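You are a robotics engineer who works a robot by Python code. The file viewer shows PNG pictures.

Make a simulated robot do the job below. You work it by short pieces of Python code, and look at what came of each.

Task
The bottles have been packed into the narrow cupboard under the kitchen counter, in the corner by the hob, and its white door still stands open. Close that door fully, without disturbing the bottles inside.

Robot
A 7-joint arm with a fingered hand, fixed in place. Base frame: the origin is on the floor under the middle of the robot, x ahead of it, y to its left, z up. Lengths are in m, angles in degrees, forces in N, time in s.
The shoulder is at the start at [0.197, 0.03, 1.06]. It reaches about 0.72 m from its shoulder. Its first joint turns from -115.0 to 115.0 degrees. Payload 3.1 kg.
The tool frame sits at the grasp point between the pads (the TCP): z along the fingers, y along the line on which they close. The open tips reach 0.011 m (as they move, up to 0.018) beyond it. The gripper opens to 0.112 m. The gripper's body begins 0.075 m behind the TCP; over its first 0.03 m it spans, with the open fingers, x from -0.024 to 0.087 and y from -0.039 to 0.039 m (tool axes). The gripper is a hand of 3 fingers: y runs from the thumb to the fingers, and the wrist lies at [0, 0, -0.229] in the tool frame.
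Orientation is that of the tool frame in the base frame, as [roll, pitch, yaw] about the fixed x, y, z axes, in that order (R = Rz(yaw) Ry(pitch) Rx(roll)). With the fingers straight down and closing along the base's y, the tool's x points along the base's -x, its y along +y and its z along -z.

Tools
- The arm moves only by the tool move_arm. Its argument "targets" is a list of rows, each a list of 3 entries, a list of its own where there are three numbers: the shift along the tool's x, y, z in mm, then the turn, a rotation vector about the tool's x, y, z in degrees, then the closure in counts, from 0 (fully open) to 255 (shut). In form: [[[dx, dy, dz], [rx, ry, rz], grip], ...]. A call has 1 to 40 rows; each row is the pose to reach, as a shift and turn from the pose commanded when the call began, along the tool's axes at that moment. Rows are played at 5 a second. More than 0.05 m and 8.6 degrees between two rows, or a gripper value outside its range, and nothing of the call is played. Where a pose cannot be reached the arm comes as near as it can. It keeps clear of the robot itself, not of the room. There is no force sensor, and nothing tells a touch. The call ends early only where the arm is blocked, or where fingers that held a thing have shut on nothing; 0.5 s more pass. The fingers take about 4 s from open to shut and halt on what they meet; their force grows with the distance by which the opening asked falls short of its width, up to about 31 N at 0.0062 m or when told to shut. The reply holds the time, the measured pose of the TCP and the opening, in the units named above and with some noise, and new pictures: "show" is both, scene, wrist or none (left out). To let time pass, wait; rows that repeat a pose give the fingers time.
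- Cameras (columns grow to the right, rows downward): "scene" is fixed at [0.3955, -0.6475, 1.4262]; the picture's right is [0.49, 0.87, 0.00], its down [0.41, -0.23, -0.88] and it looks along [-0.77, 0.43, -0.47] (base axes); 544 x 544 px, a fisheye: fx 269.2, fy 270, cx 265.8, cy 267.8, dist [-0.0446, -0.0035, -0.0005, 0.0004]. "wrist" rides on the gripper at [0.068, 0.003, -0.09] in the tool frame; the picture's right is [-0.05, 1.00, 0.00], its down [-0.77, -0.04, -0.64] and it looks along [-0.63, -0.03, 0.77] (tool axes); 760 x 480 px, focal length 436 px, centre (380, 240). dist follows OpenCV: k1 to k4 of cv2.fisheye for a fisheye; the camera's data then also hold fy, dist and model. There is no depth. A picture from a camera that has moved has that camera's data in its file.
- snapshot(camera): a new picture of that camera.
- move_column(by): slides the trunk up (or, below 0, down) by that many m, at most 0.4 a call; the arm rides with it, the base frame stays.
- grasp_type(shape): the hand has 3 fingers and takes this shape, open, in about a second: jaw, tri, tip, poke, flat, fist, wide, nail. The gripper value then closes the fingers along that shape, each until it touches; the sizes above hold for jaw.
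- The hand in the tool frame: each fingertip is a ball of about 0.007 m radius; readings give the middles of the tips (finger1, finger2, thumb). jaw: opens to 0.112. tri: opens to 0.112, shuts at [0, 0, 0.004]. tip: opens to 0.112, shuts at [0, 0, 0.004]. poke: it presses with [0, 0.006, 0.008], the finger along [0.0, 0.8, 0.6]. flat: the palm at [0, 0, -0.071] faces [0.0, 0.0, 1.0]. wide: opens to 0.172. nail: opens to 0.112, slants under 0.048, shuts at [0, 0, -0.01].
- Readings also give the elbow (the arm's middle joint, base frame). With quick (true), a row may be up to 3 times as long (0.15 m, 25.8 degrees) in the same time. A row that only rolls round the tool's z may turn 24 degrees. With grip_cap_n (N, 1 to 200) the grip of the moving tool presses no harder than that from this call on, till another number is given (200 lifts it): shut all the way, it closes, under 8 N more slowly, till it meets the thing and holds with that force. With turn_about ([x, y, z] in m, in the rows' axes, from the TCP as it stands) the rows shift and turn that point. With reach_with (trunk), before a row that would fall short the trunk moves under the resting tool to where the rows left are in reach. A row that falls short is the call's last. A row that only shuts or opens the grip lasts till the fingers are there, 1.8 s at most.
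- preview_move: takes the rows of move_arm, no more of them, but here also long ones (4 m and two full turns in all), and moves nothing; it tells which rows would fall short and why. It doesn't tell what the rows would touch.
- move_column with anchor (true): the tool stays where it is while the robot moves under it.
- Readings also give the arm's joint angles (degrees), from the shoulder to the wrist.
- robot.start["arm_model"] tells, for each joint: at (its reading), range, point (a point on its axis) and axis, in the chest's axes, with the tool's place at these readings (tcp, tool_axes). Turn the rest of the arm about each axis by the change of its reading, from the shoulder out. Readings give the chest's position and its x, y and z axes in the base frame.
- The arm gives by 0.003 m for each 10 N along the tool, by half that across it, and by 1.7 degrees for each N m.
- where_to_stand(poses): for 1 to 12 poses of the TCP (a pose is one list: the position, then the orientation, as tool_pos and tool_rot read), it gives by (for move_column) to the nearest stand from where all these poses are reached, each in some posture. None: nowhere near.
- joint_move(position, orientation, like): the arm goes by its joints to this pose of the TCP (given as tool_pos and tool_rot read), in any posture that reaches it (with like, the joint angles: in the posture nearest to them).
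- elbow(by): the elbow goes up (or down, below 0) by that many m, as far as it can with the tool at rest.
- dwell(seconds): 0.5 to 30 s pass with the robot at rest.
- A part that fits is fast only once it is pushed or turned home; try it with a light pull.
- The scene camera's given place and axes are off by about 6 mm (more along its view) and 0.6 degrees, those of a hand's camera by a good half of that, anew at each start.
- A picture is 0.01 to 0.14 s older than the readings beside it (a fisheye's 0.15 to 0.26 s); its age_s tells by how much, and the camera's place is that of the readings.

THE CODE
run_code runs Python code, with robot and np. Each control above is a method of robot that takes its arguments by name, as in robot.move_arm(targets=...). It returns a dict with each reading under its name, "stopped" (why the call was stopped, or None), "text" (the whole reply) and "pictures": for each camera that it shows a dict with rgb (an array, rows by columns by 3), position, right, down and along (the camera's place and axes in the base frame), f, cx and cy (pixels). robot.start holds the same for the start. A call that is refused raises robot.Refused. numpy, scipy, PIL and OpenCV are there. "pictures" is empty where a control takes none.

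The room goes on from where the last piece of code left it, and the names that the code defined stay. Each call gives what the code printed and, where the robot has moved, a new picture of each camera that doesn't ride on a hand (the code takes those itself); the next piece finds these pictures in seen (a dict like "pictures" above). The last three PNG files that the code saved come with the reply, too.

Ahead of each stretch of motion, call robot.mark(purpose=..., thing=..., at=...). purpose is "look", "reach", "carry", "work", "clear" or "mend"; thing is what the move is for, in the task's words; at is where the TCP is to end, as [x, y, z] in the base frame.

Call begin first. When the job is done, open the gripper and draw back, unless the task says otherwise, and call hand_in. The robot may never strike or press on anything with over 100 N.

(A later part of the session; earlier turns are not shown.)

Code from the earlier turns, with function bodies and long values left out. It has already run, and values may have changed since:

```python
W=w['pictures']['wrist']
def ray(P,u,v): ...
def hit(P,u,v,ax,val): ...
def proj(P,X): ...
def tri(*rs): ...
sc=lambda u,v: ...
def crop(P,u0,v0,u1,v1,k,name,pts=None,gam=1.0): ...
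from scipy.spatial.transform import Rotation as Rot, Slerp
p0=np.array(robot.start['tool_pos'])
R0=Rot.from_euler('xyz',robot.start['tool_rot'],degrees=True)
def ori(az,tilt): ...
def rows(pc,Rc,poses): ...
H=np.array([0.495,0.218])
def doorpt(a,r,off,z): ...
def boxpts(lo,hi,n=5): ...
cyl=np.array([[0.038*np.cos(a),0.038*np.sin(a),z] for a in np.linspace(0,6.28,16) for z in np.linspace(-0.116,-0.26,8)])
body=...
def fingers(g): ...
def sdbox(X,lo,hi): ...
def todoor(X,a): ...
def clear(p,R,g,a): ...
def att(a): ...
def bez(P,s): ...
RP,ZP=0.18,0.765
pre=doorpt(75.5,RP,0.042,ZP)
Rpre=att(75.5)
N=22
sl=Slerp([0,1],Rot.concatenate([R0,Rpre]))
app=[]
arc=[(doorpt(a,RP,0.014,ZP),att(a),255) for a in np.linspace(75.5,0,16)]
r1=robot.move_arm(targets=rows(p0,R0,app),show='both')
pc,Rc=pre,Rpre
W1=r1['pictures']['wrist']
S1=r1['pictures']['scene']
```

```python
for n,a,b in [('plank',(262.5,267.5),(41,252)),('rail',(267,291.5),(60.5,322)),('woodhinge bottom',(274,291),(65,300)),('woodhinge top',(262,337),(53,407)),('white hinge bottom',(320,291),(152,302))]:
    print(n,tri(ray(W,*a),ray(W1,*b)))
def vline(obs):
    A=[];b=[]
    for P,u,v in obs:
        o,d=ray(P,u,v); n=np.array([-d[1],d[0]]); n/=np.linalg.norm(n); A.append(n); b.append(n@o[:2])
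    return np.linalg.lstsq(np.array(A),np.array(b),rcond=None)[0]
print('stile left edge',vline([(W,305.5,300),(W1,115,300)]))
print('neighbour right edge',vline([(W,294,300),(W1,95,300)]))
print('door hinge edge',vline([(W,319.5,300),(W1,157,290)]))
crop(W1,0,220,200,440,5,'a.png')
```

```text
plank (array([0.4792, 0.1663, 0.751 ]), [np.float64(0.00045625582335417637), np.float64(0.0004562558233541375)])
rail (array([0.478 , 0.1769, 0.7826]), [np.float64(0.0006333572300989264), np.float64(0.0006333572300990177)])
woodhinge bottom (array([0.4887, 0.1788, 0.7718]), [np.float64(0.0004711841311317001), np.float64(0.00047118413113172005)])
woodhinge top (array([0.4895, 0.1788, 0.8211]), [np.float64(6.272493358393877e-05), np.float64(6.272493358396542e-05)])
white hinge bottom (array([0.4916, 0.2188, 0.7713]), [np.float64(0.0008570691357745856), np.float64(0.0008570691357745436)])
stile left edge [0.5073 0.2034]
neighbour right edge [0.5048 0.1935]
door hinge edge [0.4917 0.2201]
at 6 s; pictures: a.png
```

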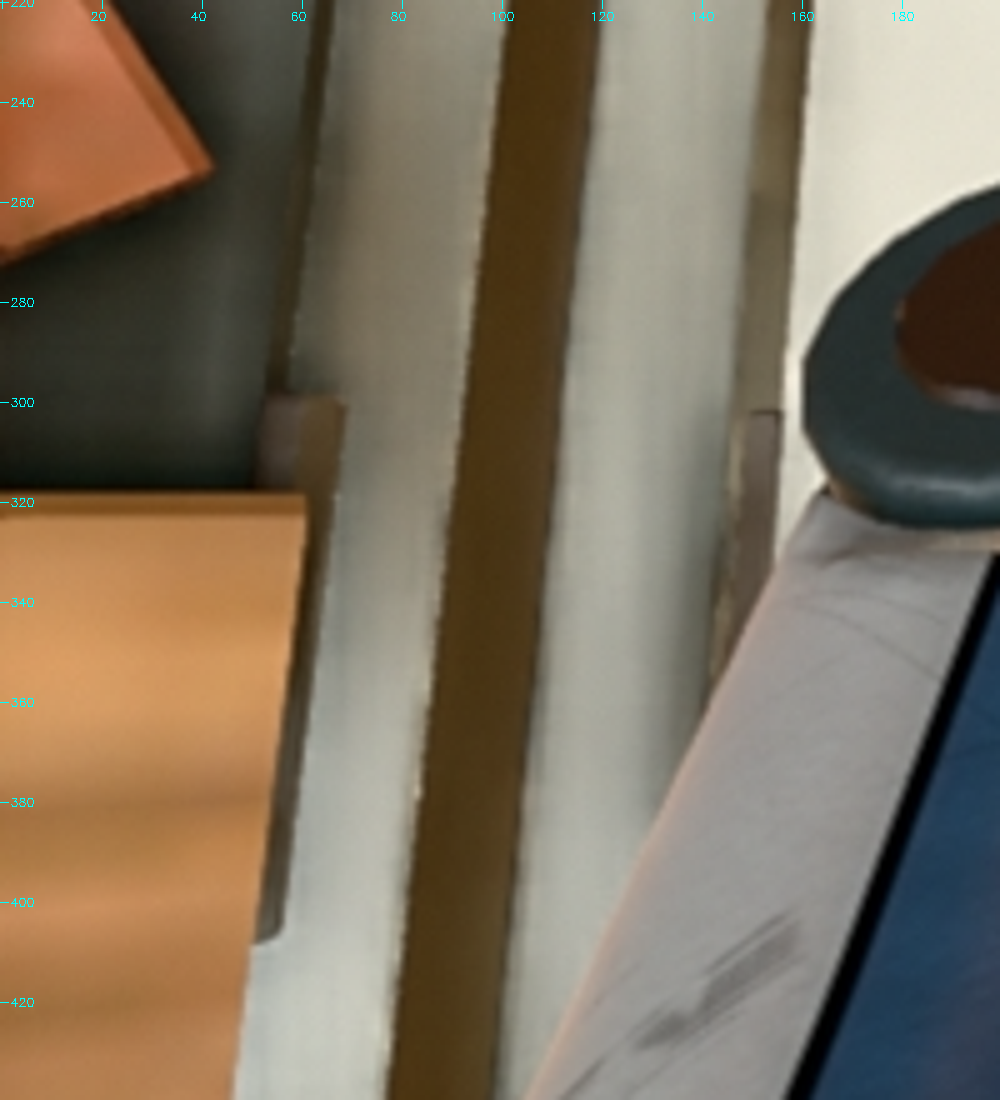

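```python
H=np.array([0.490,0.220])
# express the present pose on the arc
from scipy.optimize import least_squares
a0,r0=least_squares(lambda q:(doorpt(q[0],q[1],0.015,ZP)-pc)[:2],[80,0.18]).x
print(a0,r0)
N=34; push=[]; aE=3.0
for i in range(1,N+1):
    t=i/N; s=t*t*(3-2*t); a=a0+(aE-a0)*s
    push.append((doorpt(a,r0+(0.185-r0)*s,0.015,ZP),att(a),255))
rw=rows(pc,Rc,push)
pv=robot.preview_move(targets=rw)['text']; print(pv)
if 'every row is in reach' in pv:
    robot.mark(purpose='work',thing='the white cupboard door',at=[float(x) for x in doorpt(0,0.185,0.015,ZP)])
    r2=robot.move_arm(targets=rw,show='both'); print(r2['text'],r2['stopped']); pc,Rc=push[-1][:2]
    print(pc,Rc.as_euler('xyz',degrees=True))
    W2=r2['pictures']['wrist']; S2=r2['pictures']['scene']
    crop(W2,0,0,760,480,2,'w.png'); crop(S2,330,200,544,480,4,'s.png')
```

```text
84.44764430081848 0.17917184445704218
every row is in reach
fingertips at the last pose, as now bent (base frame): [[0.462, 0.396, 0.756], [0.472, 0.399, 0.773], [0.461, 0.403, 0.767]]
clock: 15.3
tool_pos: [0.4642, 0.4033, 0.7638]
tool_rot: [179.3, 58.9, -164.2]
opening: 0.0175
shape: jaw
fingertips: [[0.0096, 0.0031, 0.0047], [-0.0101, 0.0026, 0.0048], [0.0002, -0.029, 0.0031]]
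joint angles: [3.5, -81.2, 82.6, 73.2, -102.6, 50.3, 62.8]
elbow: [0.2506, 0.2234, 1.0772]
joints allow a turn about the tool's z of: [160.0, -260.0]
trunk travel left (down, up): [-0.657, 0.333]
chest position: [0.0016, 0.0032, 1.0812]
chest axes: [[1.0, 0.0, -0.001], [0.0, 1.0, -0.0026], [0.001, 0.0026, 1.0]] None
[0.4653 0.404  0.765 ] [-180.       59.1258 -163.8079]
at 16 s; pictures: scene, w.png, s.png
```

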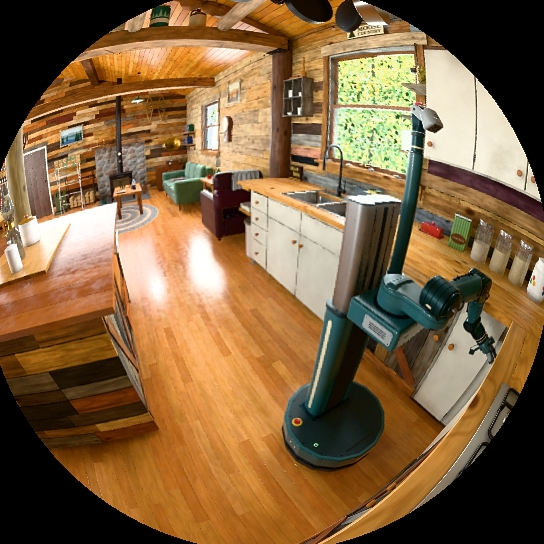

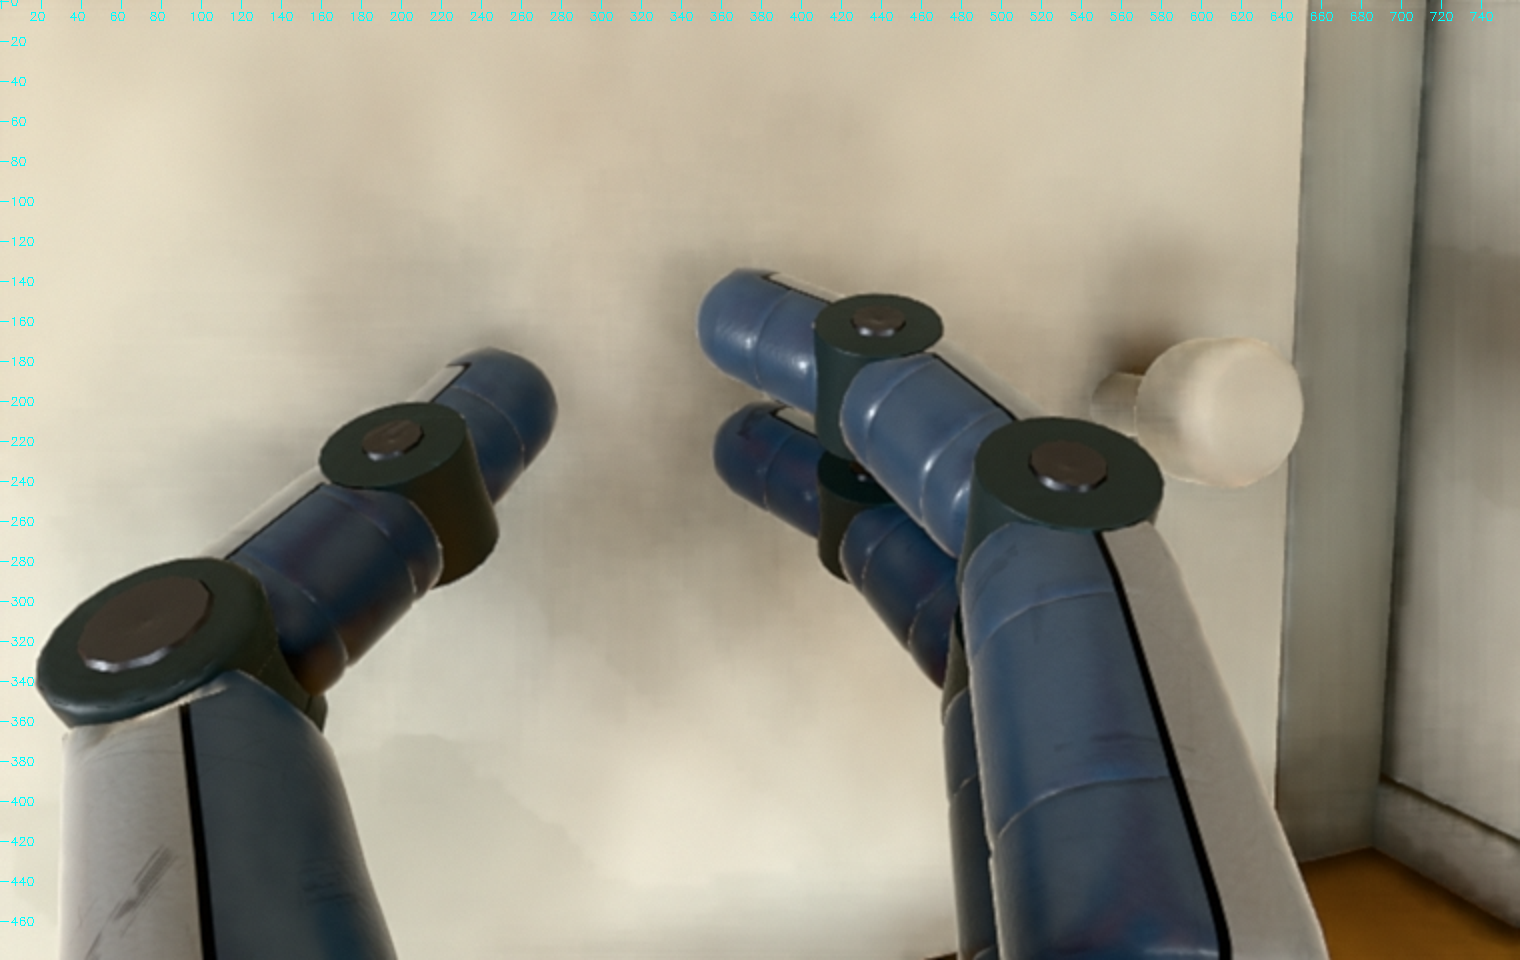

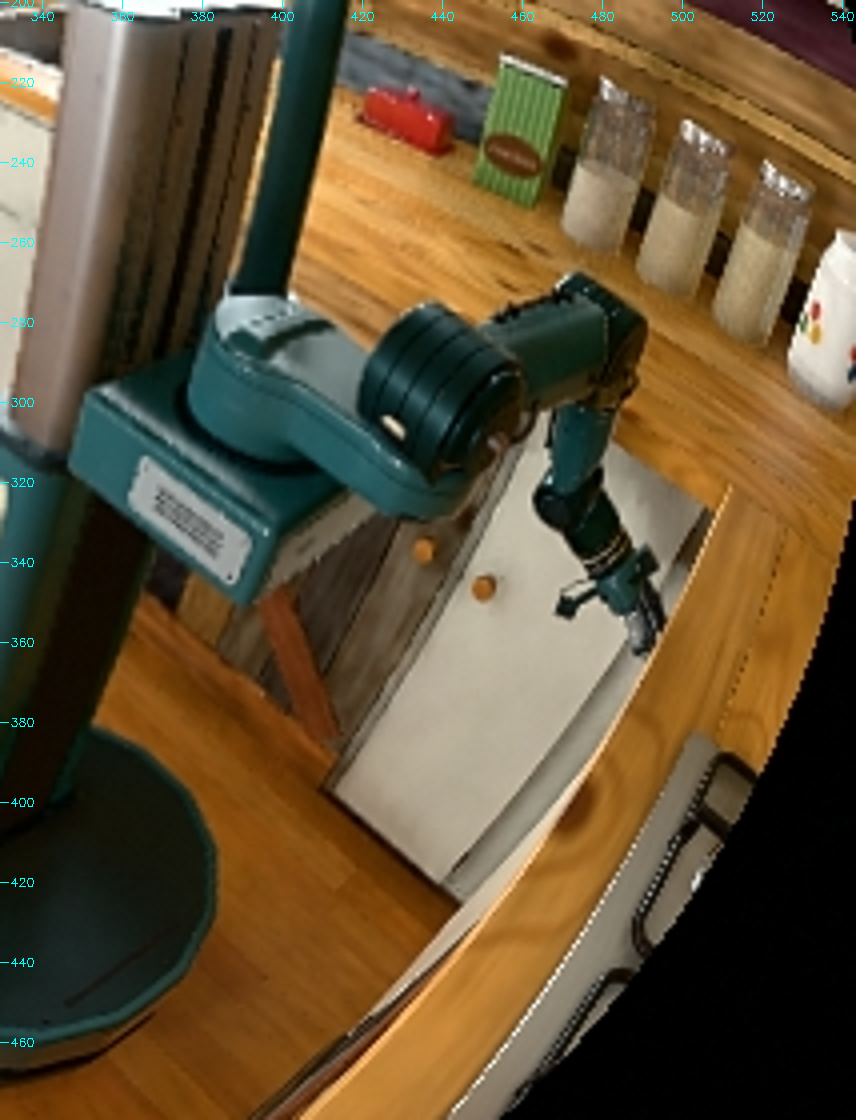

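```python
q=robot.snapshot(camera='wrist'); print(q['text']); W2b=q['pictures']['wrist']
print(W2['position'],W2['along'])
for x in (0.47,0.475,0.48,0.485,0.49):
    print(x,'free edge',hit(W2,650,100,0,x),hit(W2,638,380,0,x),'top',hit(W2,470,477.5,0,x))
print('inner corner',vline([(W,521,55),(W2,706,100),(W2,692,350)]))
print('seam',hit(W,504,55,0,0.506),hit(W,580,160,0,0.506),'inner edge',hit(W,498,59,0,0.506),hit(W,570,170,0,0.506))
print('stile top',hit(W2,660,428,0,0.506),hit(W2,686,423,0,0.506))
crop(W2b,440,300,760,480,4,'a.png',gam=0.7); crop(W2b,0,0,760,480,2,'w.png')
```

```text
taken
[0.3566 0.3753 0.7531] [0.9573 0.2502 0.1452]
0.47 free edge [0.47   0.4937 0.7339] [0.47   0.4933 0.8261] top [0.47   0.4302 0.8474]
0.475 free edge [0.475  0.4989 0.733 ] [0.475  0.4985 0.8293] top [0.475  0.4326 0.8515]
0.48 free edge [0.48   0.5041 0.7322] [0.48   0.5037 0.8326] top [0.48   0.435  0.8557]
0.485 free edge [0.485  0.5093 0.7313] [0.485  0.5089 0.8358] top [0.485  0.4374 0.8598]
0.49 free edge [0.49   0.5145 0.7305] [0.49   0.5141 0.839 ] top [0.49   0.4398 0.864 ]
inner corner [0.5158 0.573 ]
seam [0.506  0.53   0.0939] [0.506  0.5314 0.537 ] inner edge [0.506  0.5127 0.1176] [0.506  0.5108 0.5607]
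stile top [0.506  0.5445 0.8755] [0.506  0.5599 0.8761]
at 16 s; pictures: a.png, w.png
```

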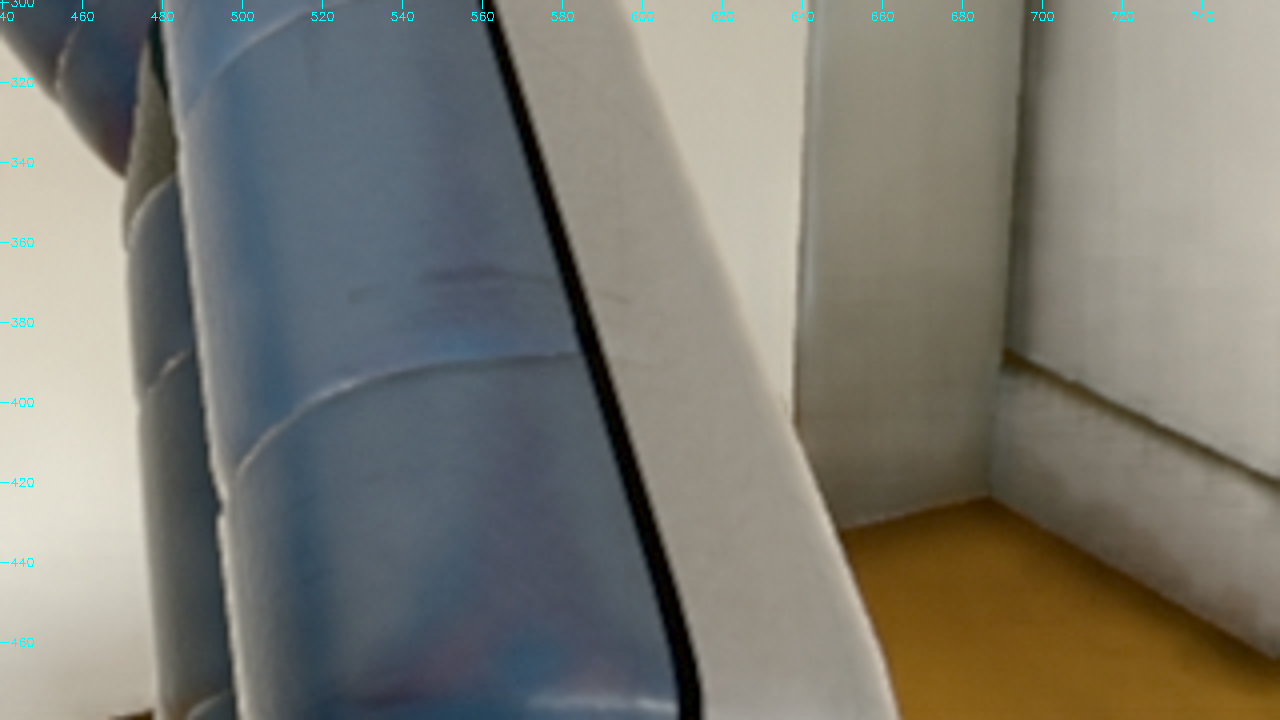

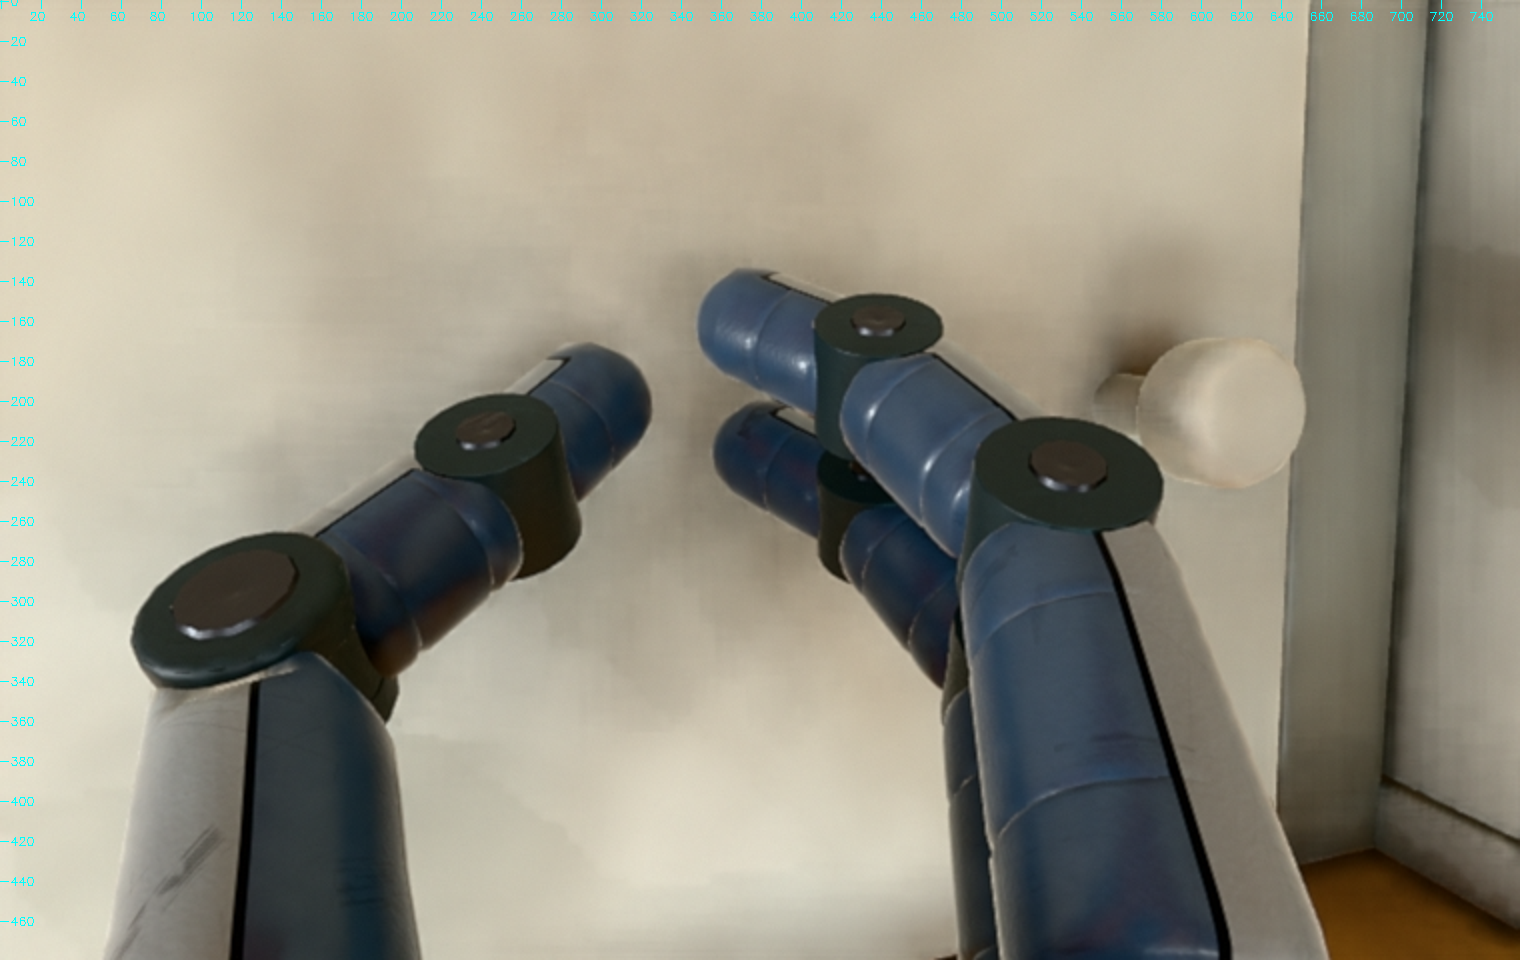

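```python
def line(dp,n,g=255):
    return [(pc+np.array(dp)*(i/n),Rc,g) for i in range(1,n+1)]
ps=line([0.0095,0.0003,0],5)
robot.mark(purpose='work',thing='the white cupboard door',at=[float(x) for x in ps[-1][0]])
r3=robot.move_arm(targets=rows(pc,Rc,ps),show='wrist'); pc=ps[-1][0]
print(r3['text'],r3['stopped'],pc)
W3=r3['pictures']['wrist']; crop(W3,0,0,760,480,2,'w.png'); print(W3['position'],W3['along'])
```

```text
clock: 18.1
tool_pos: [0.4745, 0.4039, 0.764]
tool_rot: [180.0, 59.2, -163.7]
opening: 0.0002
shape: jaw
fingertips: [[0.0106, -0.0036, 0.0022], [-0.0101, -0.0043, 0.0018], [0.0005, 0.0052, -0.0021]]
joint angles: [3.1, -79.6, 83.2, 72.0, -103.2, 49.9, 61.7]
elbow: [0.2531, 0.224, 1.0771]
joints allow a turn about the tool's z of: [160.0, -260.0]
trunk travel left (down, up): [-0.657, 0.333]
chest position: [0.0017, 0.0032, 1.0811]
chest axes: [[1.0, 0.0, -0.0011], [0.0, 1.0, -0.0026], [0.0011, 0.0026, 1.0]] None [0.4748 0.4043 0.765 ]
[0.3665 0.3745 0.7525] [0.9564 0.2498 0.1512]
at 19 s; pictures: scene, w.png
```

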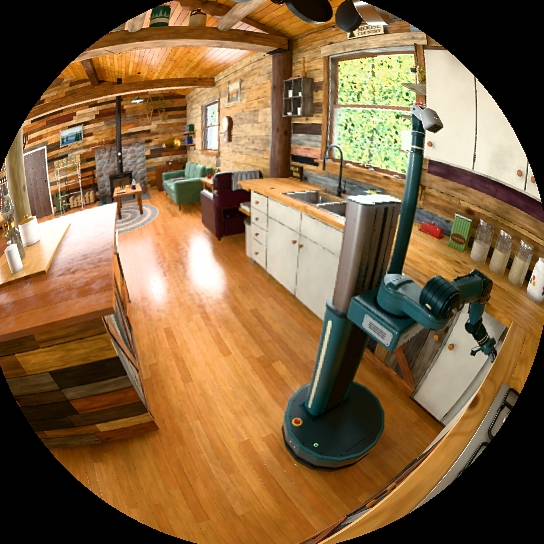

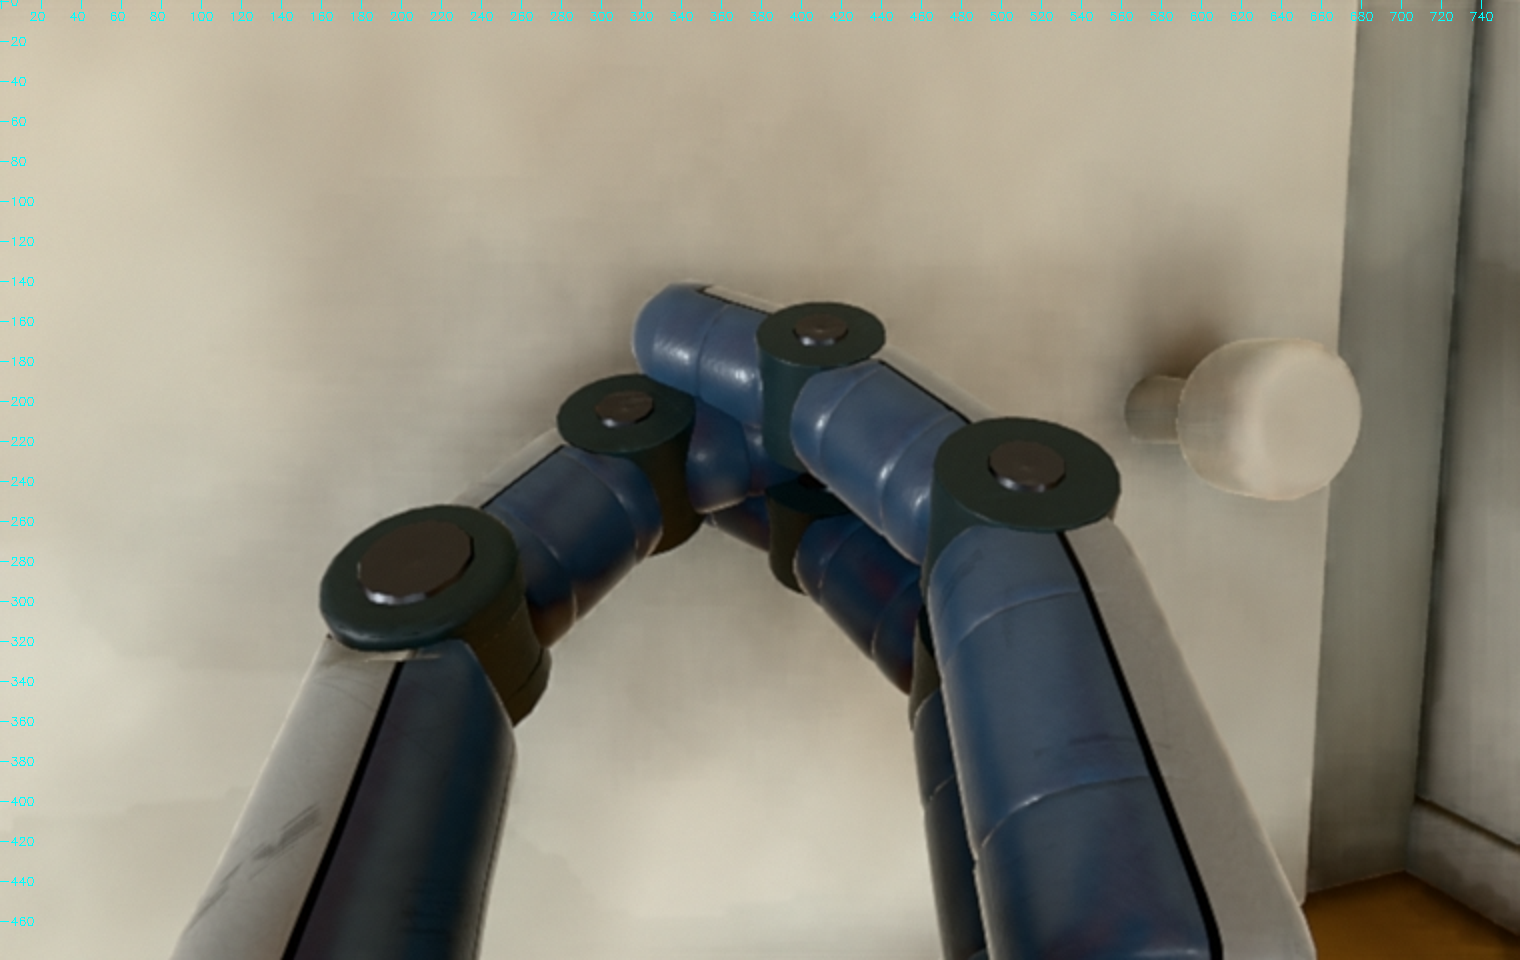

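```python
from scipy.ndimage import gaussian_filter, gaussian_filter1d
W3b=robot.snapshot(camera='wrist')['pictures']['wrist']
def edge_u(P,v,u0,u1,sign):
    g=P['rgb'][v-2:v+3].astype(float).mean((0,2)); d=sign*gaussian_filter1d(g,1.0,order=1)
    i=u0+np.argmax(d[u0:u1]); return i+0.5*(d[i-1]-d[i+1])/(d[i-1]-2*d[i]+d[i+1])
E={}
for n,P,(a,b),(c,d) in [('W2',W2,(630,660),(685,720)),('W2b',W2b,(630,660),(685,720)),('W3',W3,(650,685),(702,745)),('W3b',W3b,(650,685),(702,745))]:
    e=[(P,edge_u(P,v,a,b,-1),v) for v in (20,60,100,140,280,320,360)]
    k=[(P,edge_u(P,v,c,d,-1),v) for v in (20,60,100,140,280,320,360)]
    E[n]=(e,k)
    print(n,P['position'],'edge y@x=.49',np.mean([hit(*o,0,0.49)[1] for o in e]).round(4),'corner y@x=.506',np.mean([hit(*o,0,0.506)[1] for o in k]).round(4))
print('edge',vline(E['W2b'][0]+E['W3b'][0]),'corner',vline(E['W2b'][1]+E['W3b'][1]))
print('top corner',hit(W3,652,451,0,0.49),'stile top',hit(W3,701,435,0,0.506))
crop(W3b,540,300,760,480,5,'a.png',gam=0.7)
```

```text
W2 [0.3566 0.3753 0.7531] edge y@x=.49 0.514 corner y@x=.506 0.5608
W2b [0.3568 0.3753 0.753 ] edge y@x=.49 0.5142 corner y@x=.506 0.5612
W3 [0.3665 0.3745 0.7525] edge y@x=.49 0.5123 corner y@x=.506 0.5591
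W3b [0.3664 0.3745 0.7525] edge y@x=.49 0.5124 corner y@x=.506 0.5592
edge [0.5141 0.5394] corner [0.5316 0.593 ]
top corner [0.49   0.5123 0.8633] stile top [0.506  0.5575 0.8757]
at 21 s; pictures: a.png
```

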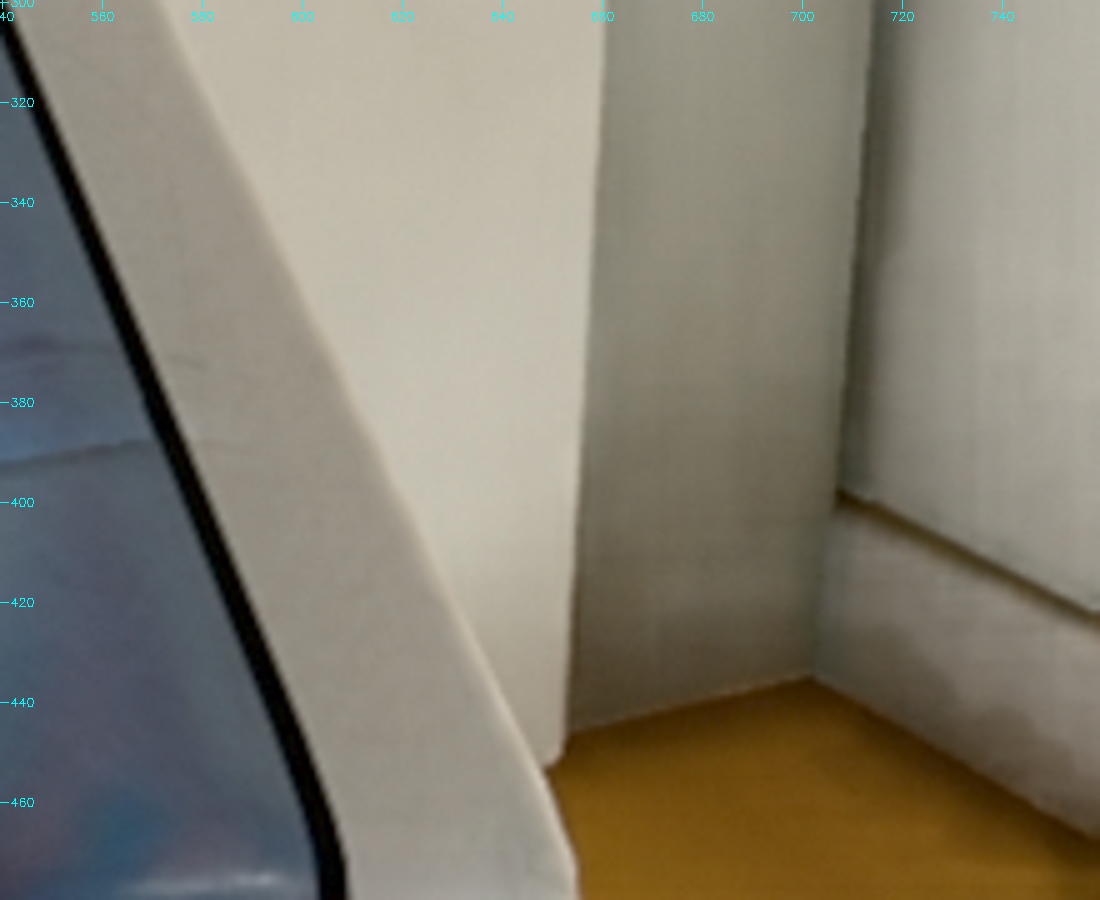

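```python
ps=line([0.004,0,0],3)
robot.mark(purpose='work',thing='the white cupboard door',at=[float(x) for x in ps[-1][0]])
r4=robot.move_arm(targets=rows(pc,Rc,ps),show='wrist'); pc=ps[-1][0]
print(r4['text'],r4['stopped'],pc)
W4=r4['pictures']['wrist']; crop(W4,0,0,760,480,2,'w.png')
e=[(W4,edge_u(W4,v,650,695,-1),v) for v in (20,60,100,140,280,320,360)]
k=[(W4,edge_u(W4,v,702,755,-1),v) for v in (20,60,100,140,280,320,360)]
print(W4['position'],'edge y@x=.49',np.mean([hit(*o,0,0.49)[1] for o in e]).round(4),'corner y@x=.506',np.mean([hit(*o,0,0.506)[1] for o in k]).round(4))
```

```text
clock: 22.1
tool_pos: [0.4753, 0.4036, 0.7652]
tool_rot: [-179.9, 59.2, -163.7]
opening: 0.0392
shape: jaw
fingertips: [[0.0095, -0.0071, 0.0017], [-0.0103, -0.0084, 0.001], [0.0009, 0.001, -0.0053]]
joint angles: [3.2, -79.3, 83.1, 71.9, -103.4, 49.7, 61.5]
elbow: [0.2567, 0.2245, 1.0746]
joints allow a turn about the tool's z of: [160.0, -260.0]
trunk travel left (down, up): [-0.657, 0.333]
chest position: [0.0014, 0.0028, 1.0804]
chest axes: [[1.0, 0.0002, -0.0006], [-0.0002, 1.0, -0.0025], [0.0006, 0.0025, 1.0]] None [0.4788 0.4043 0.765 ]
[0.3692 0.3749 0.7528] edge y@x=.49 0.5115 corner y@x=.506 0.558
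at 23 s; pictures: scene, w.png
```

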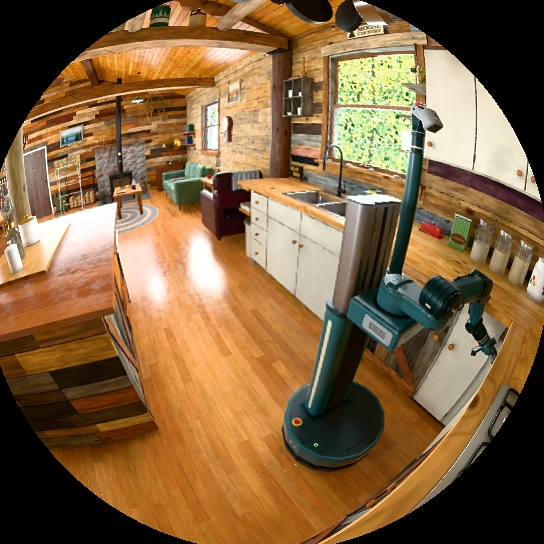

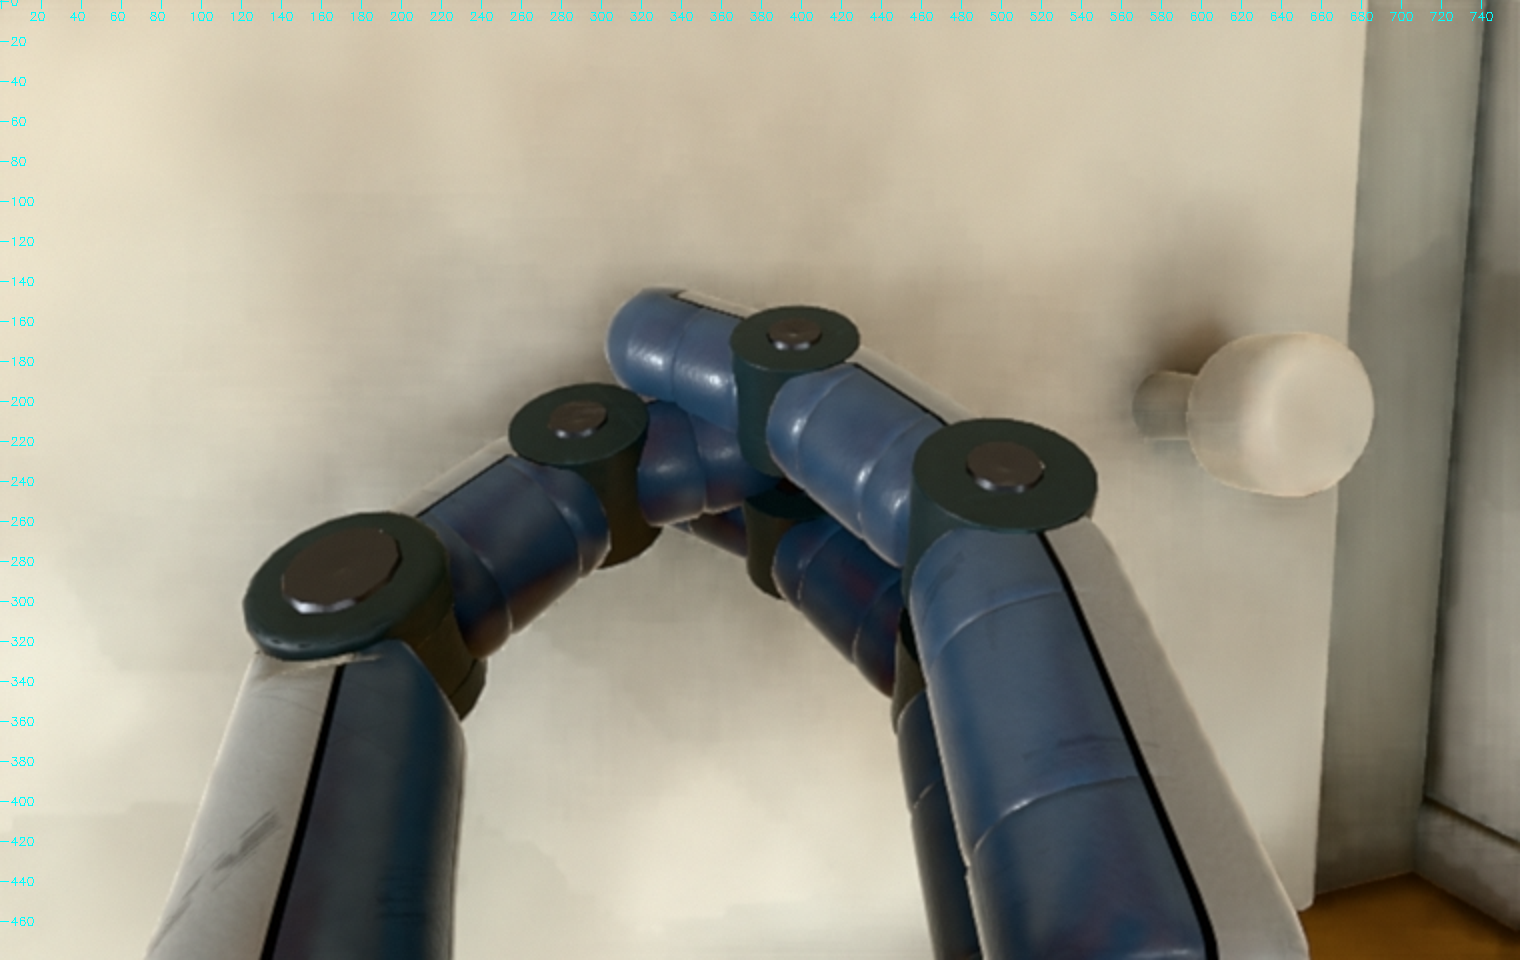

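```python
pe=np.array([0.33,0.34,0.88]); Re=ori(5,25); sl=Slerp([0,1],Rot.concatenate([Rc,Re])); N=20; out=[]
for i in range(1,N+1):
    t=i/N; s=np.sin(t*np.pi/2)**1.3
    out.append((bez([pc,pc+[-0.10,-0.03,0.01],pe],s),sl(s),int(np.clip(255*(N-i)/(N-3),0,255))))
cl=np.array([clear(p,R,g,0) for p,R,g in out]); print(cl.min(0),cl[3:].min(0))
rw=rows(pc,Rc,out); pv=robot.preview_move(targets=rw)['text']; print(pv)
if 'every row is in reach' in pv and cl[1:].min()>0.01:
    robot.mark(purpose='clear',thing='the white cupboard door',at=[float(x) for x in pe])
    r5=robot.move_arm(targets=rw,show='both'); pc,Rc=pe,Re; print(r5['text'],r5['stopped'])
    W5=r5['pictures']['wrist']; S5=r5['pictures']['scene']
    crop(W5,0,0,760,480,2,'w.png',proj(W5,np.array([[0.49,y,z] for y in (0.22,0.3,0.4,0.513) for z in (0.11,0.863)]))); crop(S5,330,200,544,480,4,'s.png')
```

```text
[0.0049 0.0494 0.0488 0.027  0.0797] [0.0386 0.0748 0.0589 0.0377 0.0804]
every row is in reach
fingertips at the last pose, as now bent (base frame): [[0.321, 0.331, 0.875], [0.339, 0.332, 0.883], [0.327, 0.339, 0.885]]
clock: 29.3
tool_pos: [0.3295, 0.3384, 0.8791]
tool_rot: [179.8, 24.8, -174.9]
opening: 0.1101
shape: jaw
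fingertips: [[0.0091, 0.0629, 0.0038], [-0.0097, 0.0636, 0.0037], [0.0004, -0.063, 0.0033]]
joint angles: [-5.3, -78.7, 34.0, 111.7, -43.2, 37.1, 24.6]
elbow: [0.2159, 0.1684, 1.2547]
joints allow a turn about the tool's z of: [170.0, -200.0]
trunk travel left (down, up): [-0.657, 0.333]
chest position: [0.0017, 0.0028, 1.0805]
chest axes: [[1.0, 0.0, -0.0008], [0.0, 1.0, -0.0025], [0.0008, 0.0025, 1.0]] None
at 29 s; pictures: scene, w.png, s.png
```

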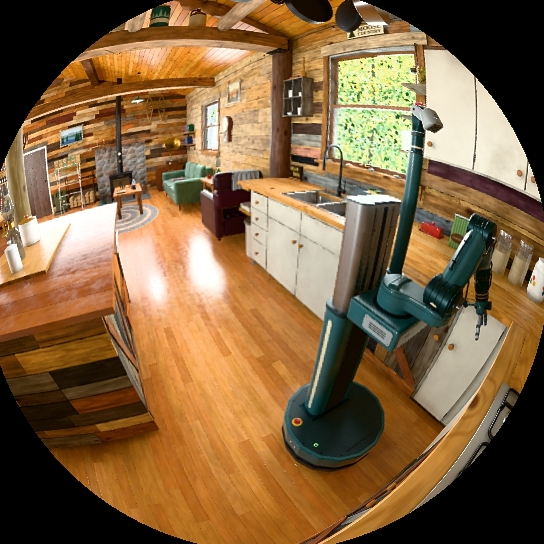

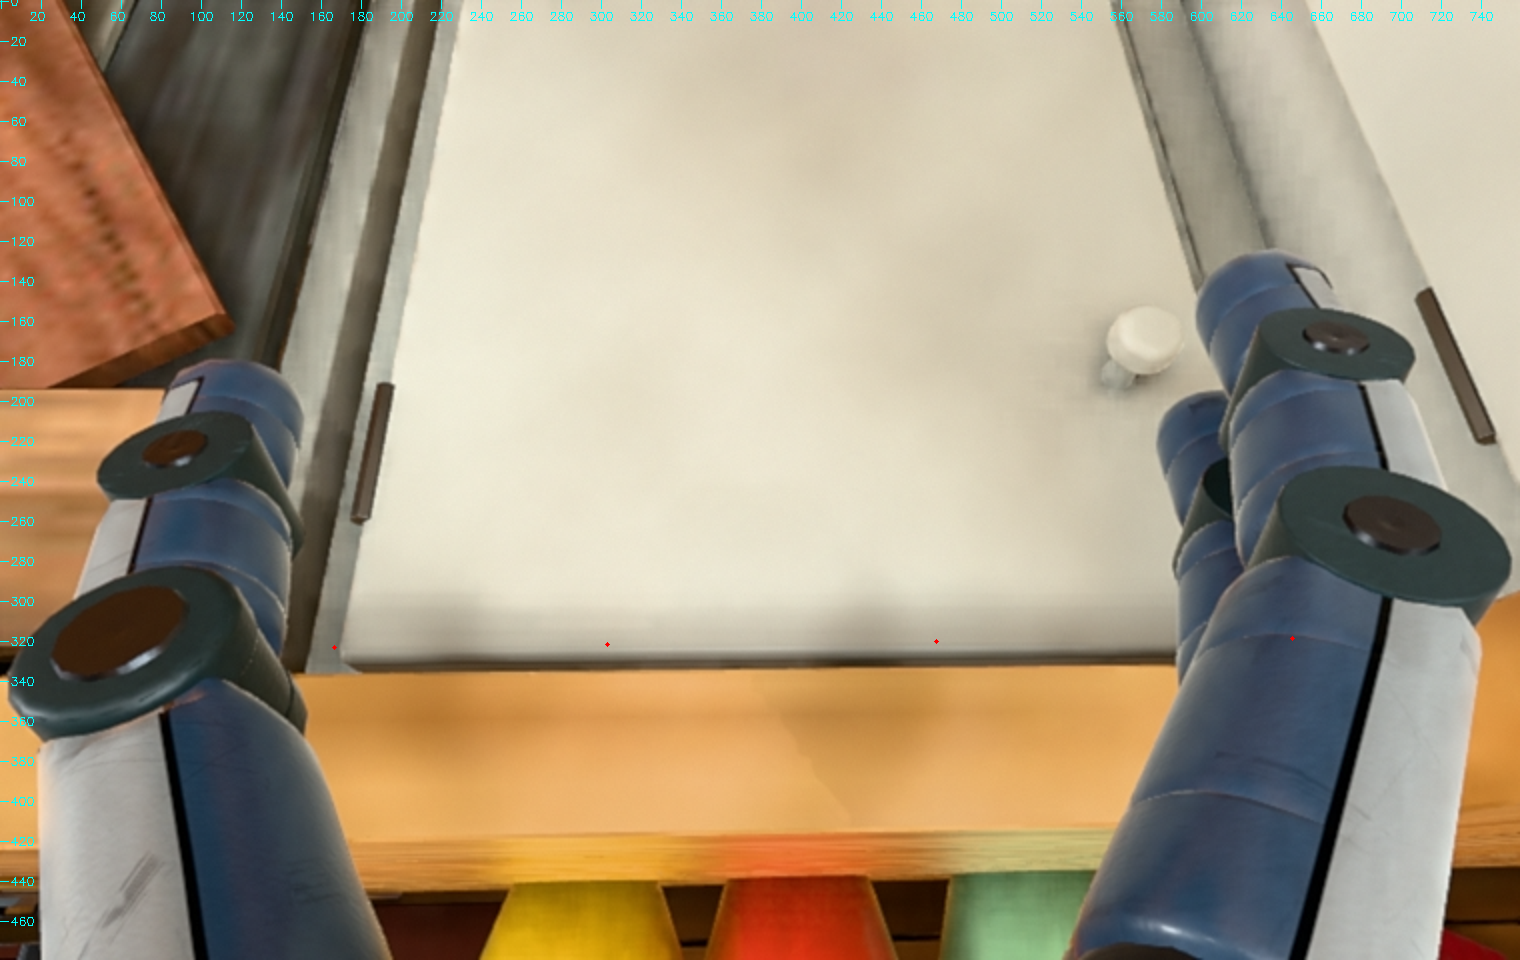

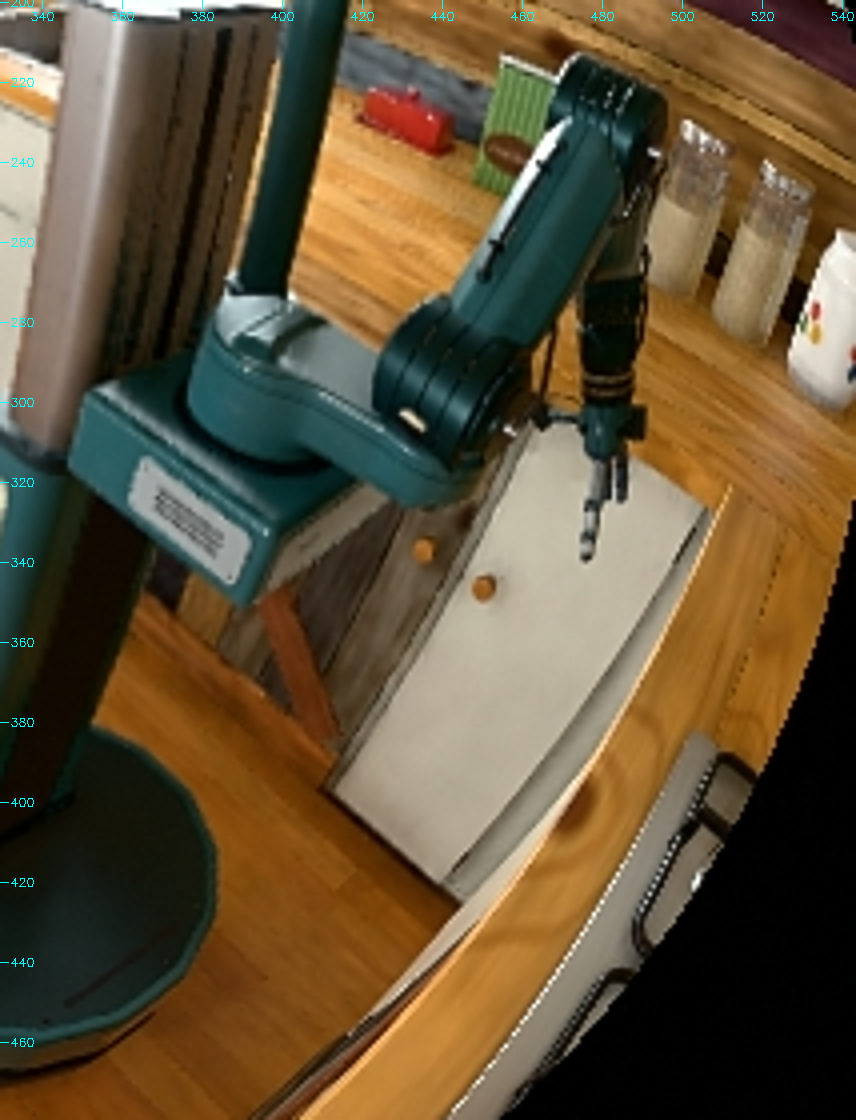

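```python
W6=robot.snapshot(camera='wrist')['pictures']['wrist']
e6=[(W6,edge_u(W6,v,540,600,-1),v) for v in (20,50,80,110)]
h6=[(W6,edge_u(W6,v,int(228-v*0.175)-5,int(228-v*0.175)+6,1),v) for v in (20,50,80,110,160)]
f=vline(e6+E['W3b'][0]); h=vline(h6+[(W1,157,290)]*5)
print('free edge',f,'hinge edge',h,'angle',np.degrees(np.arctan2(h[0]-f[0],f[1]-h[1])))
print('knob',tri(ray(W6,572,169),ray(W3b,635,209)))
```

```text
free edge [0.4947 0.5177] hinge edge [0.4936 0.2207] angle -0.20841692590599278
knob (array([0.4684, 0.477 , 0.7657]), [np.float64(6.987890150071383e-05), np.float64(6.987890150065261e-05)])
at 29 s; pictures: none, as the robot has not moved
```

Request:
hand_in()

```text
Handed in.
```

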